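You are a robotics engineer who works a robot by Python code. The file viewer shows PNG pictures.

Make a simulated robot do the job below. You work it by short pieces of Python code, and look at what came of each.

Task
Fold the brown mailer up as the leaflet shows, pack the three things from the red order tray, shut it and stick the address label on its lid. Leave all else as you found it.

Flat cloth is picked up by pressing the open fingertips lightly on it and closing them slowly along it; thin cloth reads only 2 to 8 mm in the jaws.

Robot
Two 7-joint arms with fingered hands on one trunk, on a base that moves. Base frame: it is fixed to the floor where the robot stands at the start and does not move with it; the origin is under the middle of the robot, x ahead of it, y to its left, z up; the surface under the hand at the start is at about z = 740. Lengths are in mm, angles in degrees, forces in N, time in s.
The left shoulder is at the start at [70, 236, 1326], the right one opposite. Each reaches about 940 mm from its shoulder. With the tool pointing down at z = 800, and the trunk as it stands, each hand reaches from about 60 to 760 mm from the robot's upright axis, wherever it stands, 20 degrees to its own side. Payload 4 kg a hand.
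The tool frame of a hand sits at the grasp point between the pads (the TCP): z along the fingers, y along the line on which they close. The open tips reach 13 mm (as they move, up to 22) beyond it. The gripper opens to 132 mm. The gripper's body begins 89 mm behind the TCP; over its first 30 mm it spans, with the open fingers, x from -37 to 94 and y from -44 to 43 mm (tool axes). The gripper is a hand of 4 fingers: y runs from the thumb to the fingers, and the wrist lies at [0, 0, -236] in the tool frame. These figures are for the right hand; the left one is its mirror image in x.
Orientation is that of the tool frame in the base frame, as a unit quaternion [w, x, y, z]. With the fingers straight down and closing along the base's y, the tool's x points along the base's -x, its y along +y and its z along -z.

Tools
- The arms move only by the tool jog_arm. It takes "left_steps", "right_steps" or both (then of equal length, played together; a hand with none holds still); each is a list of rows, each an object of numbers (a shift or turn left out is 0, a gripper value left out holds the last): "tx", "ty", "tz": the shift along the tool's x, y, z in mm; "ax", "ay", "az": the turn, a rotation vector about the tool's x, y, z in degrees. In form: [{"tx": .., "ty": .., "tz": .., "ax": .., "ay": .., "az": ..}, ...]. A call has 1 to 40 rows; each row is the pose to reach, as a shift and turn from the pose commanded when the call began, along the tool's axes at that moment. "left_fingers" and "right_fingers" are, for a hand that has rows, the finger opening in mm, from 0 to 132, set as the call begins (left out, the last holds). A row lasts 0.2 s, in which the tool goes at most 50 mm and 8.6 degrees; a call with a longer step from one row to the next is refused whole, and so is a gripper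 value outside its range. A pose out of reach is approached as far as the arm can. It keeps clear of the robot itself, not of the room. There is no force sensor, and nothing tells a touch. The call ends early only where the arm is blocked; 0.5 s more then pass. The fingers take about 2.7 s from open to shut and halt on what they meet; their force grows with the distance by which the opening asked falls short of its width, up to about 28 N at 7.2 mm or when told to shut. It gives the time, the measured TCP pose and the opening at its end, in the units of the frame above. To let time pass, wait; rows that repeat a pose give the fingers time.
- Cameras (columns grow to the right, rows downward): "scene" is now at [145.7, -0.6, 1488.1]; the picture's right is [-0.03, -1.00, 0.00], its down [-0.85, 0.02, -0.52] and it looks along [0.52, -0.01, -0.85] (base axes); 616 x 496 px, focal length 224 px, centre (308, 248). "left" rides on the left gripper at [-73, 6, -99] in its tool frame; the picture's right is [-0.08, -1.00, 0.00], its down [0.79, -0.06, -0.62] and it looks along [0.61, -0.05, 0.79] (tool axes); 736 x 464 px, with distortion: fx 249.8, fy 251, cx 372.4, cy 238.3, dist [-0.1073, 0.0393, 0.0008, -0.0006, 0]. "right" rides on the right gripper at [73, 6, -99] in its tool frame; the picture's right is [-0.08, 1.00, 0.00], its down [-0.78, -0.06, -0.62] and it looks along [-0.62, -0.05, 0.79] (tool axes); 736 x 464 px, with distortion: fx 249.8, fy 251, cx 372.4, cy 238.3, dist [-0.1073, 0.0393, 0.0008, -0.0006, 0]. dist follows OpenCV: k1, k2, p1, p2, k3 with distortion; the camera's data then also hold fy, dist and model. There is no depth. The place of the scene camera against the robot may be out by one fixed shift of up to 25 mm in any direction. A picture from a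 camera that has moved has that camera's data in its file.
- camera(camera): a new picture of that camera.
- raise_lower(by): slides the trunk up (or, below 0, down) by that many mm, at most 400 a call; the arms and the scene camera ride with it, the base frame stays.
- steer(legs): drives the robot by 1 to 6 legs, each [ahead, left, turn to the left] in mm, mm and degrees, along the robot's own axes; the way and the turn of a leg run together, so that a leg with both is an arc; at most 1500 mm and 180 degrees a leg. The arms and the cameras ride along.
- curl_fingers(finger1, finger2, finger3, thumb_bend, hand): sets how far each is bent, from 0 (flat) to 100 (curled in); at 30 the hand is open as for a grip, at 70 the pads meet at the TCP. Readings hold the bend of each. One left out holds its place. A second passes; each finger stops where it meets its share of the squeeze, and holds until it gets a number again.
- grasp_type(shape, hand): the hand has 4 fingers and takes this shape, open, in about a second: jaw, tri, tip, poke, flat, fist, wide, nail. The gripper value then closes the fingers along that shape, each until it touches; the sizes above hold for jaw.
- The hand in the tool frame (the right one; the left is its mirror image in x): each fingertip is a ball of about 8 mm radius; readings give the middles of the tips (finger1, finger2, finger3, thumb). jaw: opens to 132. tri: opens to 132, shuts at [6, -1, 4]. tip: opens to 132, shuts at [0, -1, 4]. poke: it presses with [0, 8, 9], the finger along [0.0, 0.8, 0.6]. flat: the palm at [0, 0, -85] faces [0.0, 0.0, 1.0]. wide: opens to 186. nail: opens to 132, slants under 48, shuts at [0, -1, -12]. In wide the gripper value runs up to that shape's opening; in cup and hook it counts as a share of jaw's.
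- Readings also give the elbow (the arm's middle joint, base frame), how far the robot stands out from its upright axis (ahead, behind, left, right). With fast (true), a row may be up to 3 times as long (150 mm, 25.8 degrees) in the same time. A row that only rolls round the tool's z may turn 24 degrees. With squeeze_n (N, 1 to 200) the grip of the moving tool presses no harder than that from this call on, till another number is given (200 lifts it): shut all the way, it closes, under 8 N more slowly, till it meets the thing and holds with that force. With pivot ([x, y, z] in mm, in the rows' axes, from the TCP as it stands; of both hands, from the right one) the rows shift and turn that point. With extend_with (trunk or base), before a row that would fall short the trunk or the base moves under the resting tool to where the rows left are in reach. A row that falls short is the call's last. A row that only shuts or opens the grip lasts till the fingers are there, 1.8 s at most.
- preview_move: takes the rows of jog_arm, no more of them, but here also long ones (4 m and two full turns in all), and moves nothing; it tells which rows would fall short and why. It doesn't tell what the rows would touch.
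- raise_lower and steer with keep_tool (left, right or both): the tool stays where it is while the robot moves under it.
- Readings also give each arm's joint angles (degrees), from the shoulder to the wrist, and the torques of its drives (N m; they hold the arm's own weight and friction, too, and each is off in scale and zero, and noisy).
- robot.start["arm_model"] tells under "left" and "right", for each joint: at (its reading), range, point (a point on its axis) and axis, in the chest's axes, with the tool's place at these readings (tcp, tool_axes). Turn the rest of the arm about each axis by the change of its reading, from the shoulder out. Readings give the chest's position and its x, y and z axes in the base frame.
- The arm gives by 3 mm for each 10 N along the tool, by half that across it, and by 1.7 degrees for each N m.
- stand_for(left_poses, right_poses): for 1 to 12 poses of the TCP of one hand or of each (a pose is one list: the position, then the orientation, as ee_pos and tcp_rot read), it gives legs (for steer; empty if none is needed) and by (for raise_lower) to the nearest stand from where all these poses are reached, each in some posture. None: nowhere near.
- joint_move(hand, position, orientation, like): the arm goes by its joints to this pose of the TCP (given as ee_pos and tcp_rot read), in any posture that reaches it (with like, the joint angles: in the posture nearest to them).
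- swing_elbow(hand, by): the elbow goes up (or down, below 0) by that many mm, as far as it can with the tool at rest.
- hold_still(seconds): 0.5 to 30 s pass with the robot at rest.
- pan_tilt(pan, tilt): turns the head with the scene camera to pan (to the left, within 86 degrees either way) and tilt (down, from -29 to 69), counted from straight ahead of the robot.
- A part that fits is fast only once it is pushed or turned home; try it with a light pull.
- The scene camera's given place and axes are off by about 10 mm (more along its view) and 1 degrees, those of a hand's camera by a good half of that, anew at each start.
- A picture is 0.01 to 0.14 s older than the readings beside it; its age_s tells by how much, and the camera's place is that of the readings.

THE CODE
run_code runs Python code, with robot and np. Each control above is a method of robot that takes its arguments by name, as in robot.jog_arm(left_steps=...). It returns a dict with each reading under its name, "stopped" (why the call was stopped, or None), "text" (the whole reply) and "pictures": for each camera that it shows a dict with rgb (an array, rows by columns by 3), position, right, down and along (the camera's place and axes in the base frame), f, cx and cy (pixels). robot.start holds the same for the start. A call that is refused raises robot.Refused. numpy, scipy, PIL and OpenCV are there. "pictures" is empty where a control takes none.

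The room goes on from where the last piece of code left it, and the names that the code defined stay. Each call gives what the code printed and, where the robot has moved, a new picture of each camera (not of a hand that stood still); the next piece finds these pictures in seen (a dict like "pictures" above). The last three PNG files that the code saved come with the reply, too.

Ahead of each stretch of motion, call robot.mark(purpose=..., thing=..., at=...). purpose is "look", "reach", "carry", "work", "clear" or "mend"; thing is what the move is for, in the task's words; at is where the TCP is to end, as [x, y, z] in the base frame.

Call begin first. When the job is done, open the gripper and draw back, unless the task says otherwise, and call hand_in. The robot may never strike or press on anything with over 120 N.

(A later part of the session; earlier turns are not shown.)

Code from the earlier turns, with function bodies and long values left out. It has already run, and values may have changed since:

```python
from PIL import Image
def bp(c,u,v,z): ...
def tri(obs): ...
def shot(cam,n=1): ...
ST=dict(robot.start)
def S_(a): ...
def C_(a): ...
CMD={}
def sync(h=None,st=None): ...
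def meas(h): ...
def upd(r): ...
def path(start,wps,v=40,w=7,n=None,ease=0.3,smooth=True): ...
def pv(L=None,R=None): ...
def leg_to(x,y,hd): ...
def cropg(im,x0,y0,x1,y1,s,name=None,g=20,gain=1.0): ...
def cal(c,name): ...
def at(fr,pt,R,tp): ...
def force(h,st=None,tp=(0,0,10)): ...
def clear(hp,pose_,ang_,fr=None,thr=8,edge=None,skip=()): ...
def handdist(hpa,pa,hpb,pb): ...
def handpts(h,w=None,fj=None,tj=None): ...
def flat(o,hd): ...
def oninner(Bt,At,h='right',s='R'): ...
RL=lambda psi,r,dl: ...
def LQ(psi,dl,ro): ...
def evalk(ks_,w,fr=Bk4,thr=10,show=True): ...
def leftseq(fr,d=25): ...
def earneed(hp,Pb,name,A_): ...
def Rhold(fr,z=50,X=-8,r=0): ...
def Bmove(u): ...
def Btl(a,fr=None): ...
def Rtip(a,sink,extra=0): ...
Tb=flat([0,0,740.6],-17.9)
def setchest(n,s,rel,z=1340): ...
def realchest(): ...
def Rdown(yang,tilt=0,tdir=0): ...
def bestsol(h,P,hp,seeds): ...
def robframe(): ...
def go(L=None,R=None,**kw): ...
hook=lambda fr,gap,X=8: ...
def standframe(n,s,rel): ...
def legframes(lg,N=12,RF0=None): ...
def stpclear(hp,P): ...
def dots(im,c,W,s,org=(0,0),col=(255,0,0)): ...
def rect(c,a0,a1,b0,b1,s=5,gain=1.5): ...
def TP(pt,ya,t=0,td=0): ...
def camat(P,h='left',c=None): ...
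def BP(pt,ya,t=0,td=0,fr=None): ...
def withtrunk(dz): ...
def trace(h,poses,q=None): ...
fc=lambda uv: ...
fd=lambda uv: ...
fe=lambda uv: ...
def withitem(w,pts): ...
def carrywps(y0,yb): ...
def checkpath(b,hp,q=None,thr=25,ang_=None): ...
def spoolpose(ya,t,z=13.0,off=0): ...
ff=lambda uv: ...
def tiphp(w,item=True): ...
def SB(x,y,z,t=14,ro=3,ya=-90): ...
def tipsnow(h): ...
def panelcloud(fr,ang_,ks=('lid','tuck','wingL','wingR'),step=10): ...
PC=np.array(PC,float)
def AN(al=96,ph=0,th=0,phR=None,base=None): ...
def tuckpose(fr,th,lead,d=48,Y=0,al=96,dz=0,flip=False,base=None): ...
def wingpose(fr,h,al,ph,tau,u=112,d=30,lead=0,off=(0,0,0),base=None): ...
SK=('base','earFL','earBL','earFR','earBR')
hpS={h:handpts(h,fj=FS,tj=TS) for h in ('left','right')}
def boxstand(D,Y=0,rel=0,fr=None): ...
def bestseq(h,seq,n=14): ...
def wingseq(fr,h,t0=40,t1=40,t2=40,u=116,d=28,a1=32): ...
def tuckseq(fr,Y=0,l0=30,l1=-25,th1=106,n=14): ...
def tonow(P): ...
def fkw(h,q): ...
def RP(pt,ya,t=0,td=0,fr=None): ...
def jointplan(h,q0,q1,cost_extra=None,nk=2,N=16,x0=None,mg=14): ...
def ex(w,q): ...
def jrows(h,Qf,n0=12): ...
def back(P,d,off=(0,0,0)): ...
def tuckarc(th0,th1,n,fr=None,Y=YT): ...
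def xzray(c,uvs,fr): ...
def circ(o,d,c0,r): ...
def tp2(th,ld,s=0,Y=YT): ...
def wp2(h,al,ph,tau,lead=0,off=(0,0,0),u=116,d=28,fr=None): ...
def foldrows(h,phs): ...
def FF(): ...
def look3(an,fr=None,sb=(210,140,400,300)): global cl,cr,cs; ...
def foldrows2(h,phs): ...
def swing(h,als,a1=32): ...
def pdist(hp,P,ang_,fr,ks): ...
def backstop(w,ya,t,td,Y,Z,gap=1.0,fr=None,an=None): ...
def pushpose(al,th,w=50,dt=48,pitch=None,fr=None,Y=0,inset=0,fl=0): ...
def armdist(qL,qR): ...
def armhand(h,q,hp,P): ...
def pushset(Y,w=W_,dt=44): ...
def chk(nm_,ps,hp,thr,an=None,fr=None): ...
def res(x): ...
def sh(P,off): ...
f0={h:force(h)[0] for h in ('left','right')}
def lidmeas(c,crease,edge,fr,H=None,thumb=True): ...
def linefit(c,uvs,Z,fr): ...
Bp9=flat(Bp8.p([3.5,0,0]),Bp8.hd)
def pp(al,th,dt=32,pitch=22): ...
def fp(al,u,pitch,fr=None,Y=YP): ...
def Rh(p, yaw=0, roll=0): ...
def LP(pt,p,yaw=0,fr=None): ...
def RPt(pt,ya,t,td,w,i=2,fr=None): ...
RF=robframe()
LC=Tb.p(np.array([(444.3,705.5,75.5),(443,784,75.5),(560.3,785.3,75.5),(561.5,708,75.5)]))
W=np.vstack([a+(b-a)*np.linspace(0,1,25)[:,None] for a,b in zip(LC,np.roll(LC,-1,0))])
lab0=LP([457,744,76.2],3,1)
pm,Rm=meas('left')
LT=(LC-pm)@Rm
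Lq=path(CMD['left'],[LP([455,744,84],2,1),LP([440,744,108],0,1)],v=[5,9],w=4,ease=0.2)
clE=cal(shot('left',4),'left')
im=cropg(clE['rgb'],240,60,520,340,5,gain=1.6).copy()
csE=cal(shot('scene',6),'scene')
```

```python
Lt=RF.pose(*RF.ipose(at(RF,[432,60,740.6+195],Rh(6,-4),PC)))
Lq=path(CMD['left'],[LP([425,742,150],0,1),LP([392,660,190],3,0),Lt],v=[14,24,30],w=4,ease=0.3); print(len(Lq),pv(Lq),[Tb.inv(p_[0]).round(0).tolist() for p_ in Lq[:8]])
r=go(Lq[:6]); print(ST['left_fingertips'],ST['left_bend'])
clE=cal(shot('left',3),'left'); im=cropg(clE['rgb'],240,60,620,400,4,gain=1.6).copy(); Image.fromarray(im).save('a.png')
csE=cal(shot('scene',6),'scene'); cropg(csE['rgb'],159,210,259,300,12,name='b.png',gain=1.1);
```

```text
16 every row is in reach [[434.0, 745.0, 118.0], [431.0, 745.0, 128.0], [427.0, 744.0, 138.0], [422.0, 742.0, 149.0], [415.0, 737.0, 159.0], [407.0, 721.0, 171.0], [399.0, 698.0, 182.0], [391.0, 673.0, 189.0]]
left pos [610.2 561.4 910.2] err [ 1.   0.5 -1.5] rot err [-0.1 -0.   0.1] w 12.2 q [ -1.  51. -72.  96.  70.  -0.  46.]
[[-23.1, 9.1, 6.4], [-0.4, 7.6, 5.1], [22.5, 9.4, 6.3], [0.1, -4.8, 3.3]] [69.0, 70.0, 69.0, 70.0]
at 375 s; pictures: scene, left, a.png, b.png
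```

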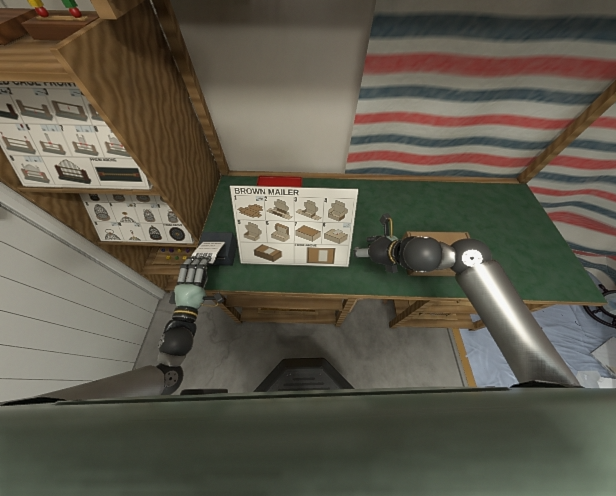

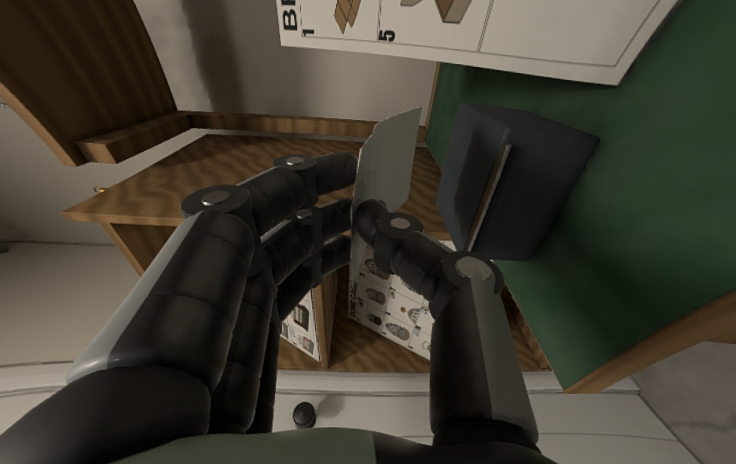

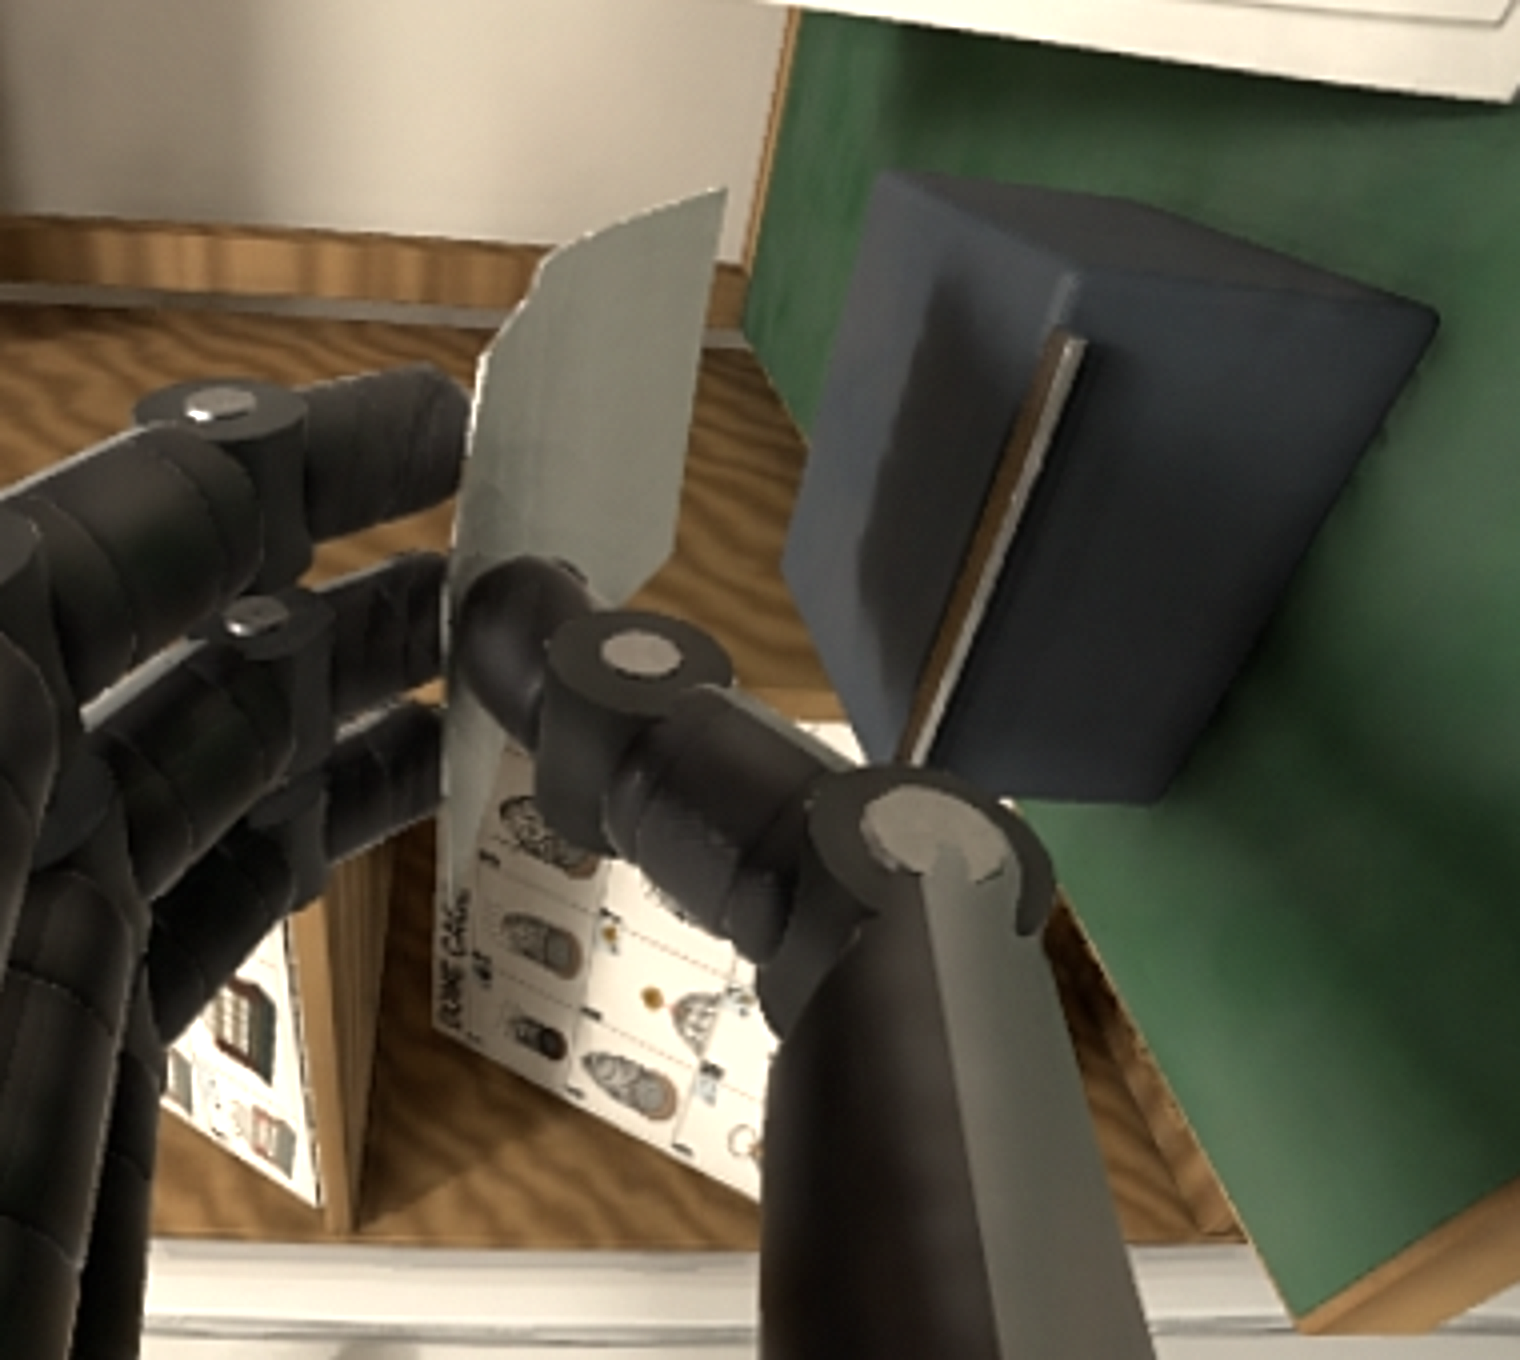

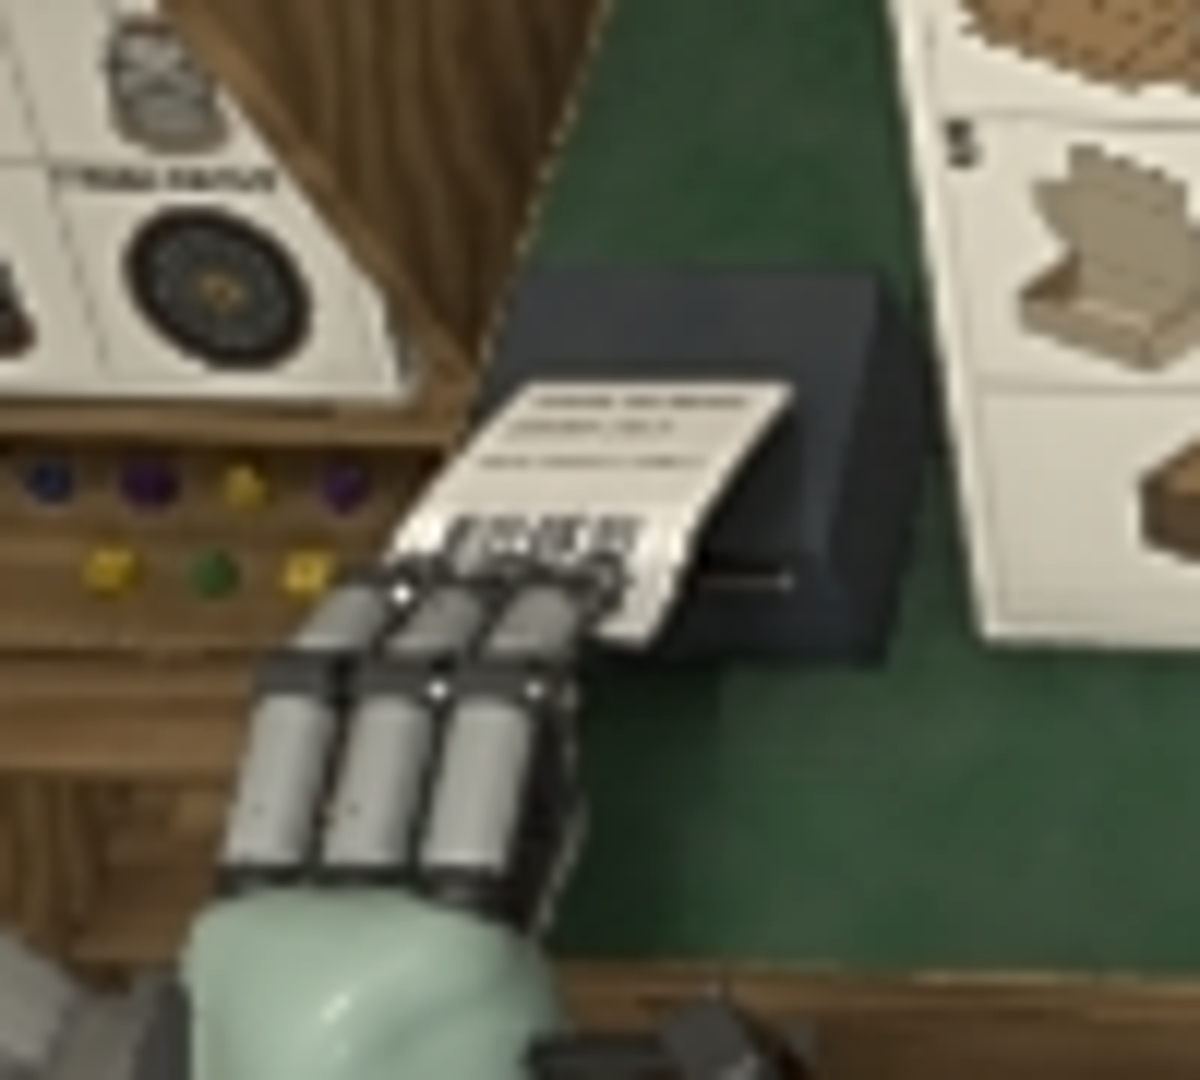

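```python
pm,Rm=meas('left')
for nm_,a,b in (('far R',(240+726/4,60+187/4),(159+795/12,210+384/12)),('far L',(240+674/4,60+552/4),(159+527/12,210+383/12))):
    X,e=tri([(clE,*a),(csE,*b)]); print(nm_,((X-pm)@Rm).round(1),e)
n1,s1,rel1=boxstand(572,-50,4,Bp9); RFq=standframe(n1,s1,rel1); lgq=leg_to(RFq.o[0],RFq.o[1],RFq.hd); print(n1,s1,rel1,lgq)
labp=np.array([(x,y,z,3) for x in (-39,0,39) for y,z in ((0,-9),(-5,30),(-22,65),(-42,95))]); hpL=(hpS['left'][0]+['label']*len(labp),np.vstack([hpS['left'][1],labp])); hp30=handpts('right',30)
print(min(stpclear(hpL,P_) for P_ in Lq[6:]),handdist(hpL,Lq[-1],hp30,CMD['right']))
mins=[(stpclear(hpL,f_.pose(*RF.ipose(Lq[-1]))),clear(hpL,f_.pose(*RF.ipose(Lq[-1])),AN(0,90,90),Bp9,thr=45,skip=SK)) for f_ in legframes(lgq,8)]; print(mins)
assert min(m[0] for m in mins)>50 and min(stpclear(hpL,P_) for P_ in Lq[6:])>40
r=go(Lq[6:])
r=upd(robot.steer(legs=[lgq])); RF=robframe(); sync(); print(r['stopped'],ST['robot x, y, heading'],Bp9.inv(RF.o),ST['chest position'],ST['left_fingertips'])
REAL={'c':list(ST['chest position']),'A':[list(a) for a in ST['chest axes']]}
look3(AN(0,90,90),Bp9,sb=(210,190,400,340))
```

```text
far R [-38.  -36.1  98. ] [array([-0.2,  0.3]), array([0.1, 0. ])]
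far L [ 39.2 -38.7  98.7] [array([-0.7,  2.2]), array([ 0.6, -0.1])]
-35.23813859010453 -168.45761565808942 4.935602380436013 [-24.9, -559.3, 1.84]
61 label/th.2 174
[(90, ''), (91, ''), (90, ''), (90, ''), (90, ''), (106, ''), (153, ''), (212, ''), (274, '')]
left pos [504.  336.9 938.8] err [2.  0.5 1.7] rot err [-0.1  0.   0.2] w 12.2 q [ -6.  23. -73. 106.  70.  -4.   8.]
None [-91.4, -149.9, -13.1] [-577.7  -52.2 -740.6] [-87.3, -154.6, 1368.7] [[-23.1, 9.1, 6.4], [-0.4, 7.6, 5.1], [22.5, 9.4, 6.3], [0.1, -4.8, 3.3]]
at 381 s; pictures: scene, right, left, a.png, b.png, c.png
```

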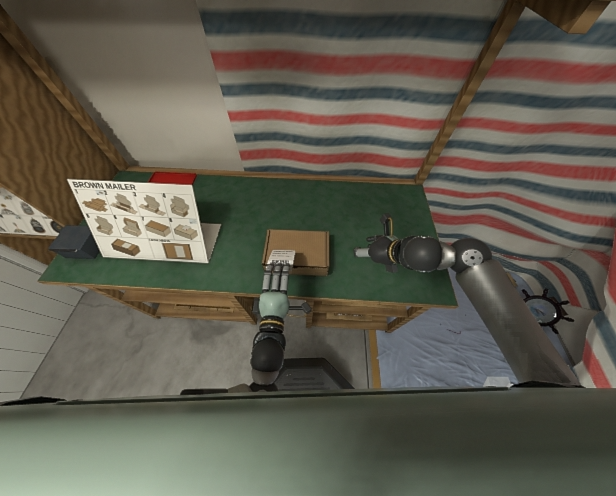

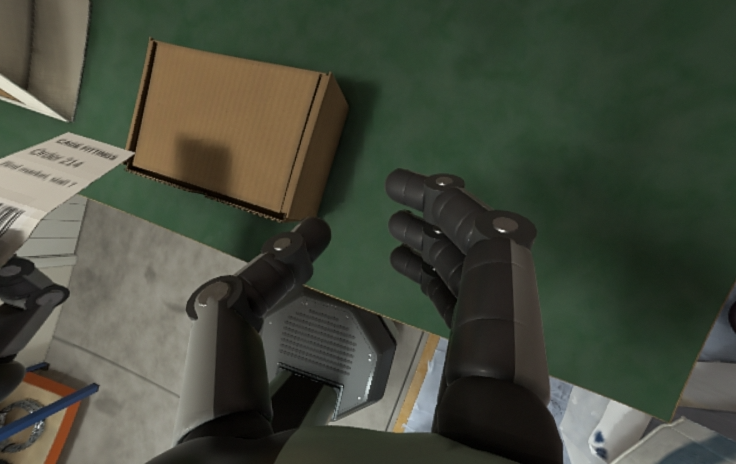

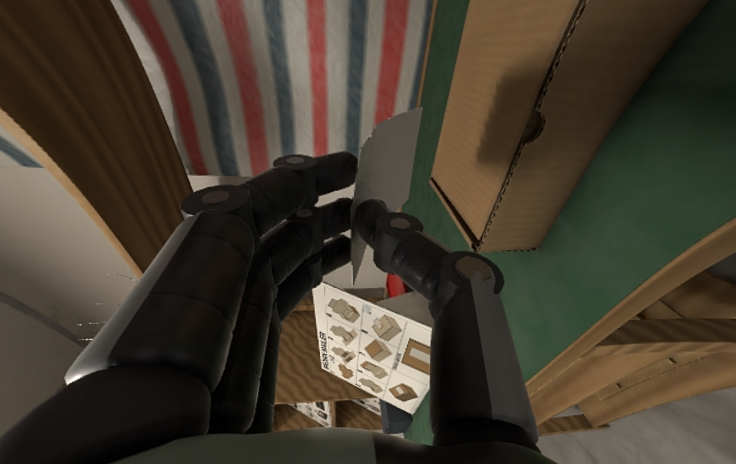

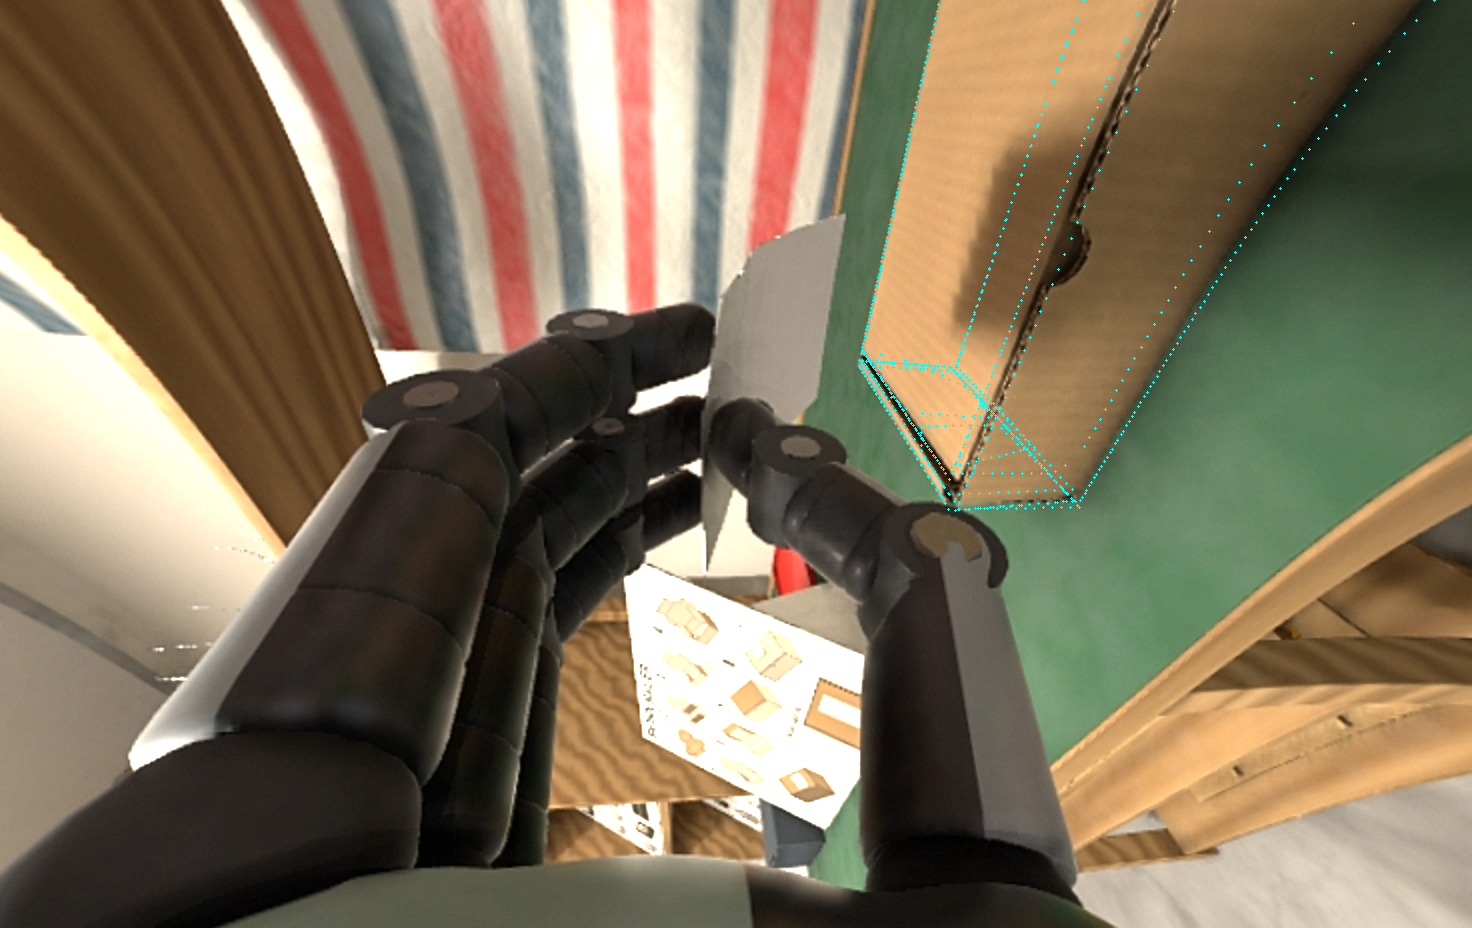

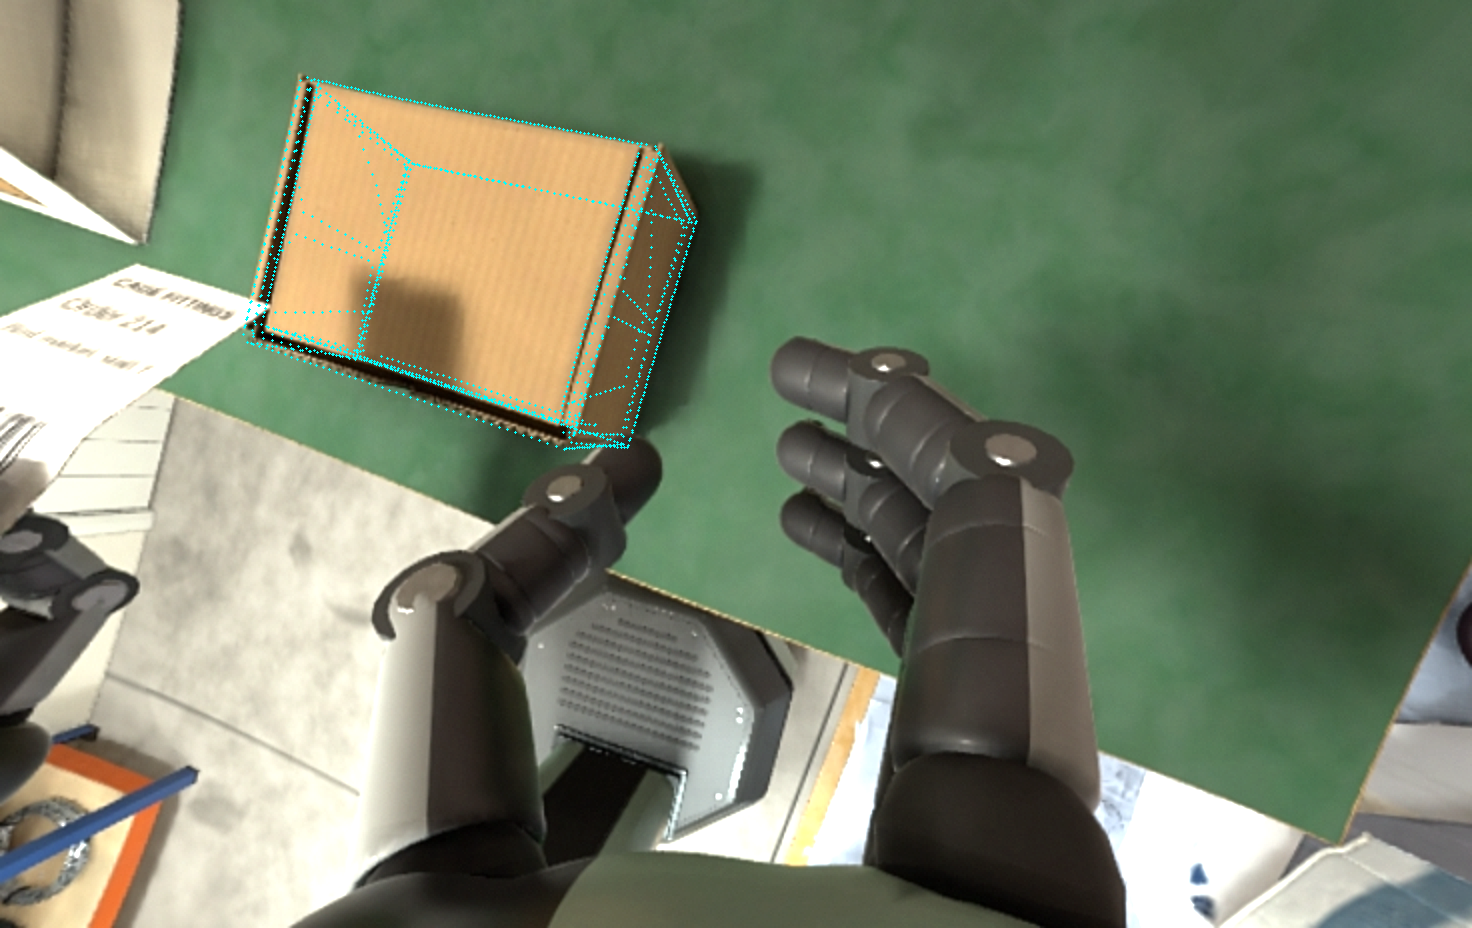

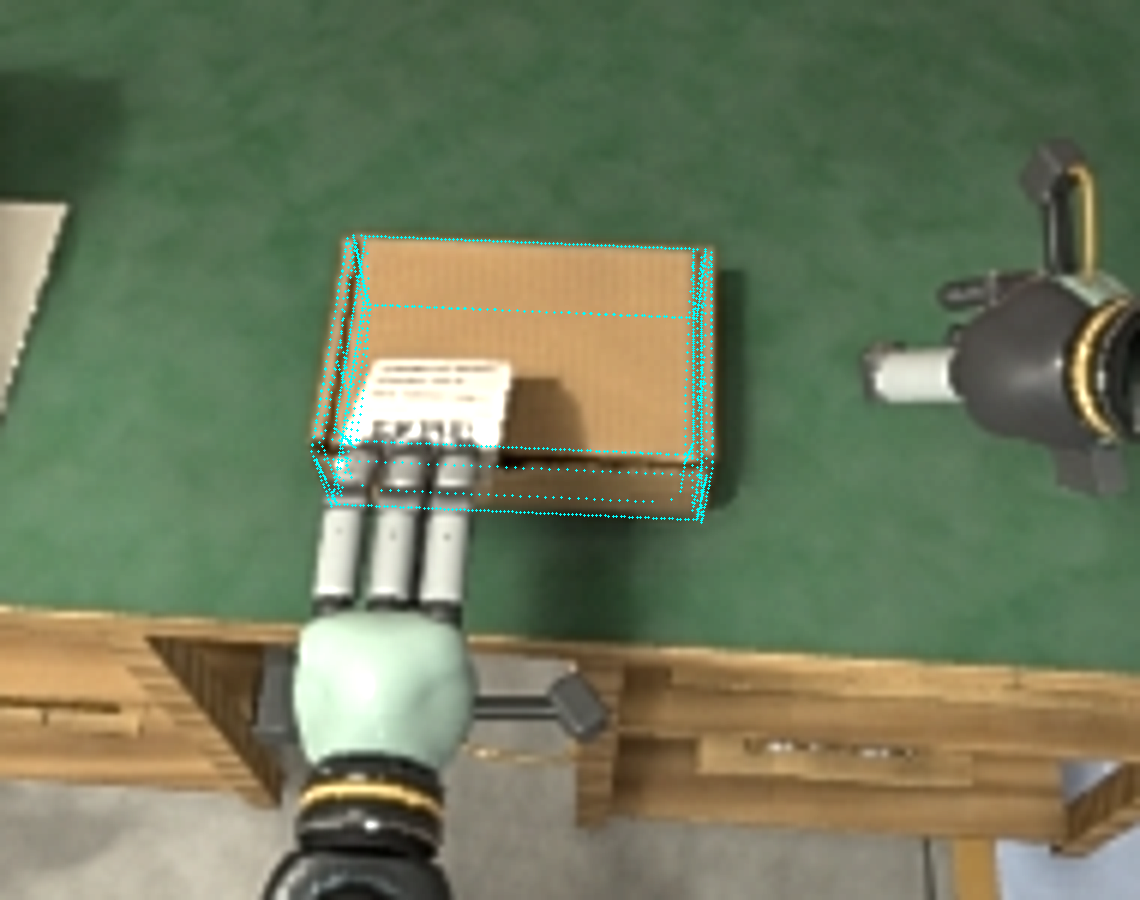

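```python
cr=cal(shot('right',6),'right'); cl=cal(shot('left',6),'left'); cs=cal(shot('scene',8),'scene')
cropg(cr['rgb'],50,25,360,235,5,name='a.png',gain=1.4); cropg(cl['rgb'],340,80,560,300,6,name='b.png',gain=1.5); cropg(cs['rgb'],255,222,340,282,14,name='c.png',gain=1.3);
```

```text
at 381 s; pictures: a.png, b.png, c.png
```

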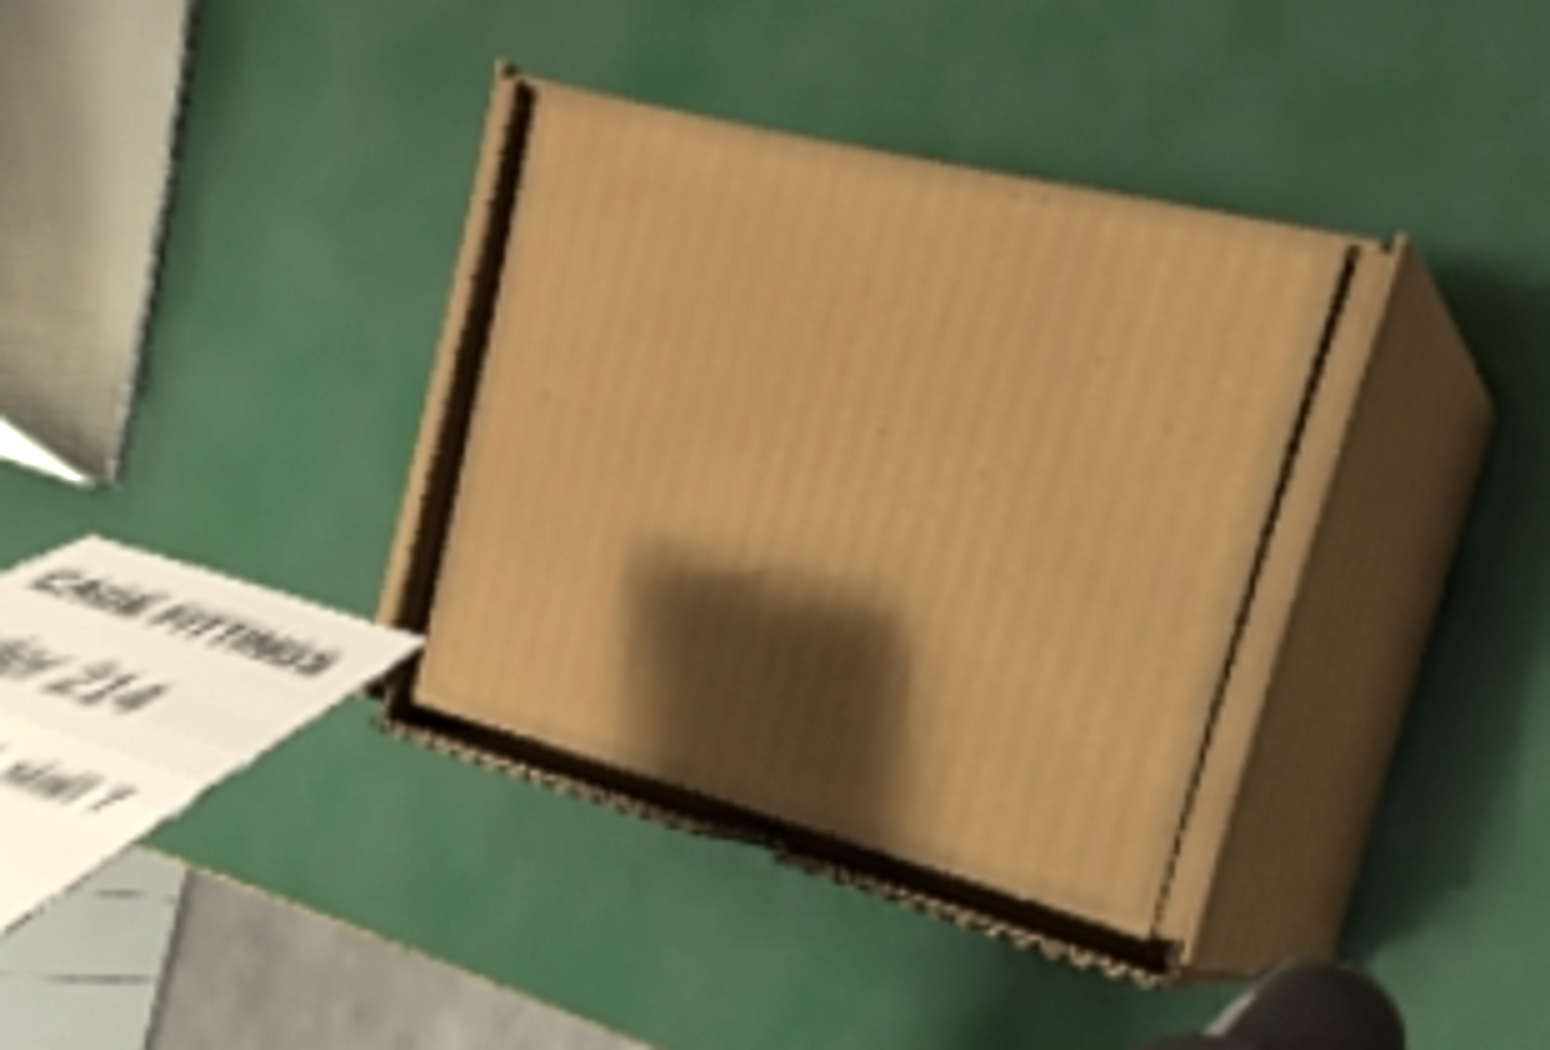

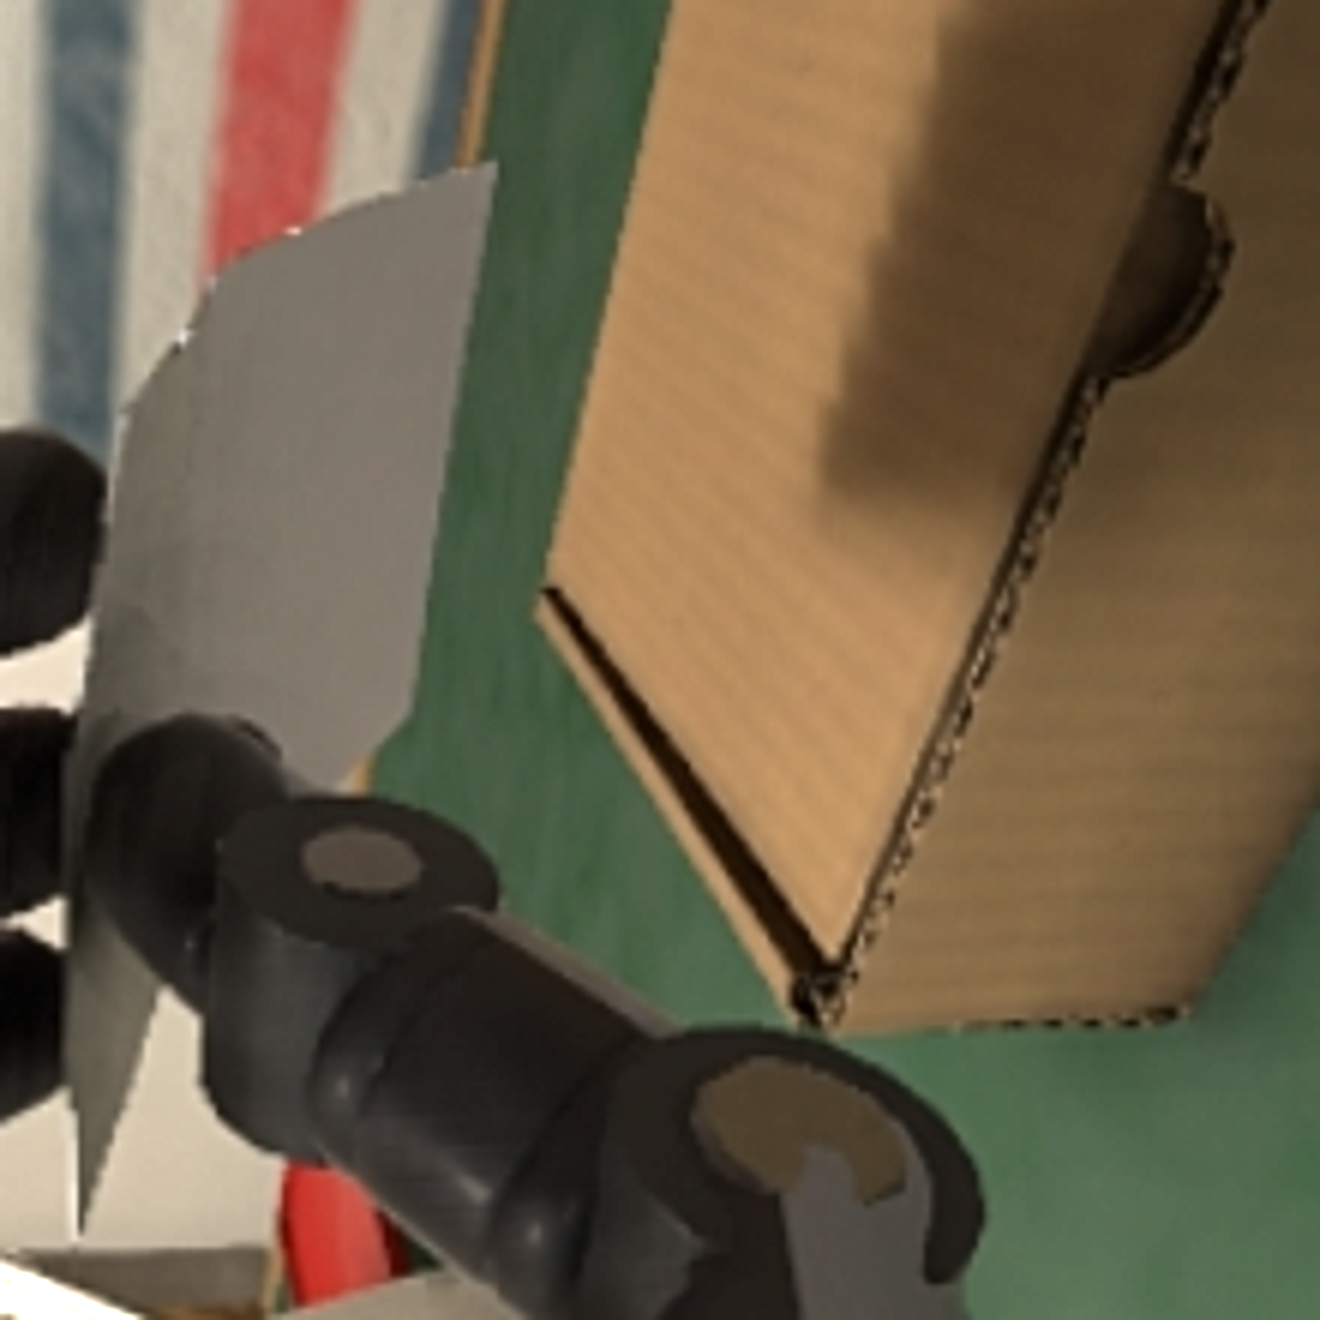

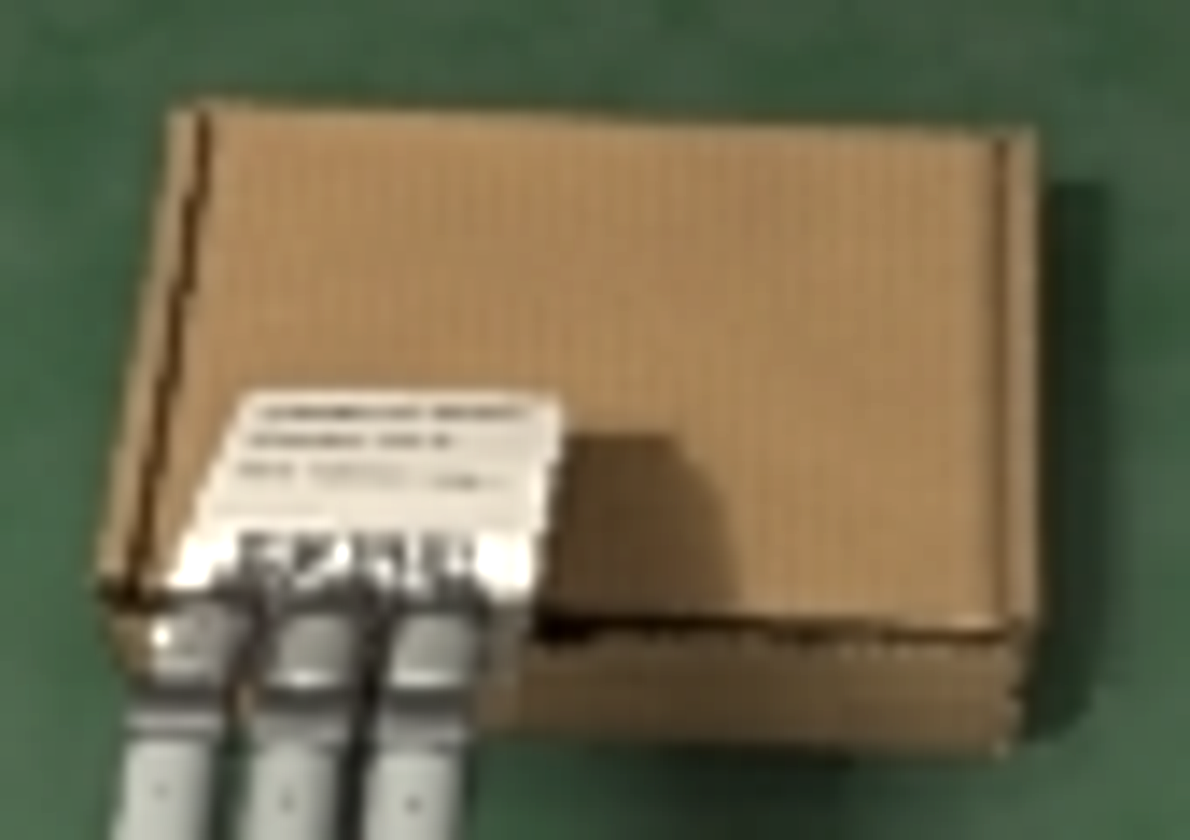

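```python
A_=lambda u,v:(cr,50+u/5,25+v/5); B_=lambda u,v:(cl,340+u/6,80+v/6); C__=lambda u,v:(cs,255+u/14,222+v/14)
pts={'lidBL':[A_(536,82),B_(553,585),C__(212,105)],'lidFL':[A_(412,700),B_(832,962),C__(150,590)],'lidBR':[A_(1349,240),C__(995,131)],'lidFR':[A_(1150,938),C__(1000,626)],'labR':[A_(430,638),B_(497,161),C__(568,396)],'labL':[A_(91,534),B_(411,716),C__(243,391)]}
Q_={}
for k,ob in pts.items():
    X,e=tri(ob); Q_[k]=X; print(k,Bp9.inv(X).round(1),[x.tolist() for x in e], [Bp9.inv(bp(*o_,740.6+77.5))[:2].round(1).tolist() for o_ in ob] if 'lid' in k else '')
pm,Rm=meas('left'); print([((Q_[k]-pm)@Rm).round(1) for k in ('labR','labL')],Bp9.ipose((pm,Rm)))
```

```text
lidBL [ 79.7 110.3  75.6] [[0.7, -0.1], [-0.6, 0.2], [-0.0, 0.2]] [[78.3, 108.3], [72.8, 106.9], [79.4, 109.9]]
lidFL [-71.6 106.   74.7] [[0.5, 0.1], [-0.6, 0.4], [0.0, 0.1]] [[-71.5, 102.7], [-75.8, 102.2], [-72.8, 105.6]]
lidBR [  77.6 -108.6   81.4] [[-0.1, -0.6], [0.0, 0.2]] [[79.0, -106.7], [81.2, -108.7]]
lidFR [ -71.8 -109.7   77. ] [[0.4, 0.7], [-0.2, -0.2]] [[-71.2, -109.3], [-72.8, -110.2]]
labR [-53.9  -2.8 149.1] [[0.8, -0.3], [-1.1, 1.1], [0.2, 0.2]] 
labL [-54.3  74.2 147.1] [[1.0, -0.2], [-0.7, 1.5], [0.3, 0.0]] 
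[array([-37.9, -37.7,  98.7]), array([ 39.1, -39.5,  98.6])] (array([-148.1,   35.3,  196.8]), array([[-0. ,  0.1,  1. ],
       [ 1. ,  0. ,  0. ],
       [-0. ,  1. , -0.1]]))
at 381 s; pictures: none, as the robot has not moved
```

```python
LF=flat(Bp9.p([3.9,-0.8,0]),Bp9.hd+0.6)   # lid frame: origin under the lid's middle
YL=-19.6; XF=58.5; ZL=77.5
def hover(p,dz,edge=(0.6,-37.5,99),dxy=(0,0),yaw=0,roll=1.0): return at(LF,[XF+dxy[0],YL+dxy[1],ZL+dz],Rh(p,yaw,roll),np.array(edge))
def laid(p,el,ch=102.3,dxy=(0,0),yaw=0): return at(LF,[XF-ch*C_(el)+dxy[0],YL-0.6+dxy[1],ZL+ch*S_(el)],Rh(p,yaw,0.5),PC)
print(LF.ipose(hover(13,0))[1]@np.array([[-37.9,-37.7,98.7],[39.1,-39.5,98.6]]).T)
Lh=path(CMD['left'],[hover(11,35,dxy=(-25,8)),hover(13,9)],v=[24,10],w=4,ease=0.4)
lay=[hover(13,0),laid(17,30),laid(23,24),laid(30,19),laid(37,14.5)]
ZA=AN(0,90,90)
for P_ in [Lh[-1]]+lay: print(LF.inv(P_[0]).round(1),clear(hpS['left'],P_,ZA,Bp9,thr=25,skip=SK+('tuck','wingL','wingR')))
print(len(Lh),pv(Lh+lay),trace('left',Lh+lay)[-1])
r=go(Lh)
cr=cal(shot('right',6),'right'); cl=cal(shot('left',6),'left'); cs=cal(shot('scene',8),'scene')
TG=LF.p(np.array([(x,y,ZL) for x,y in ((XF,YL-39),(XF,YL+39),(-XF,YL+39),(-XF,YL-39))])); TGW=np.vstack([a+(b-a)*np.linspace(0,1,30)[:,None] for a,b in zip(TG,np.roll(TG,-1,0))])
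def show(c,box,s,name,gain=1.4):
    im=cropg(c['rgb'],*box,s,gain=gain).copy(); dots(im,c,TGW,s,box[:2]); Image.fromarray(im).save(name)
show(cr,(50,25,360,235),5,'a.png'); show(cl,(340,20,560,300),5,'b.png'); show(cs,(255,222,340,282),14,'c.png',1.2)
```

```text
[[ 87.5  87.3]
 [-37.2  39.8]
 [-59.6 -60. ]]
[-29.5 -20.9 145.3] front:th.2 21+, lid:th.2 21-
[-29.5 -20.9 136.3] front:th.2 13+, lid:th.2 13-
[-34.1 -20.2 130.9] front:th.2 10+, lid:th.2 14-
[-38.7 -20.2 121.8] front:th.2 8-, lid:th.1 13-
[-41.6 -20.2 113.9] front:th.1 8-, lid:th.1 11-
[-43.5 -20.2 106.6] front:th.1 7+, lid:th.0tip 8-
11 every row is in reach ([3, 5, -54, 91, 47, -40, 6], 28, 0)
left pos [ 445.4 -281.3  887.8] err [-0.3  0.8  1.9] rot err [ 0.1 -0.3 -0. ] w 12.2 q [  6.   8. -66.  84.  58. -15.  14.]
at 384 s; pictures: scene, left, a.png, b.png, c.png
```

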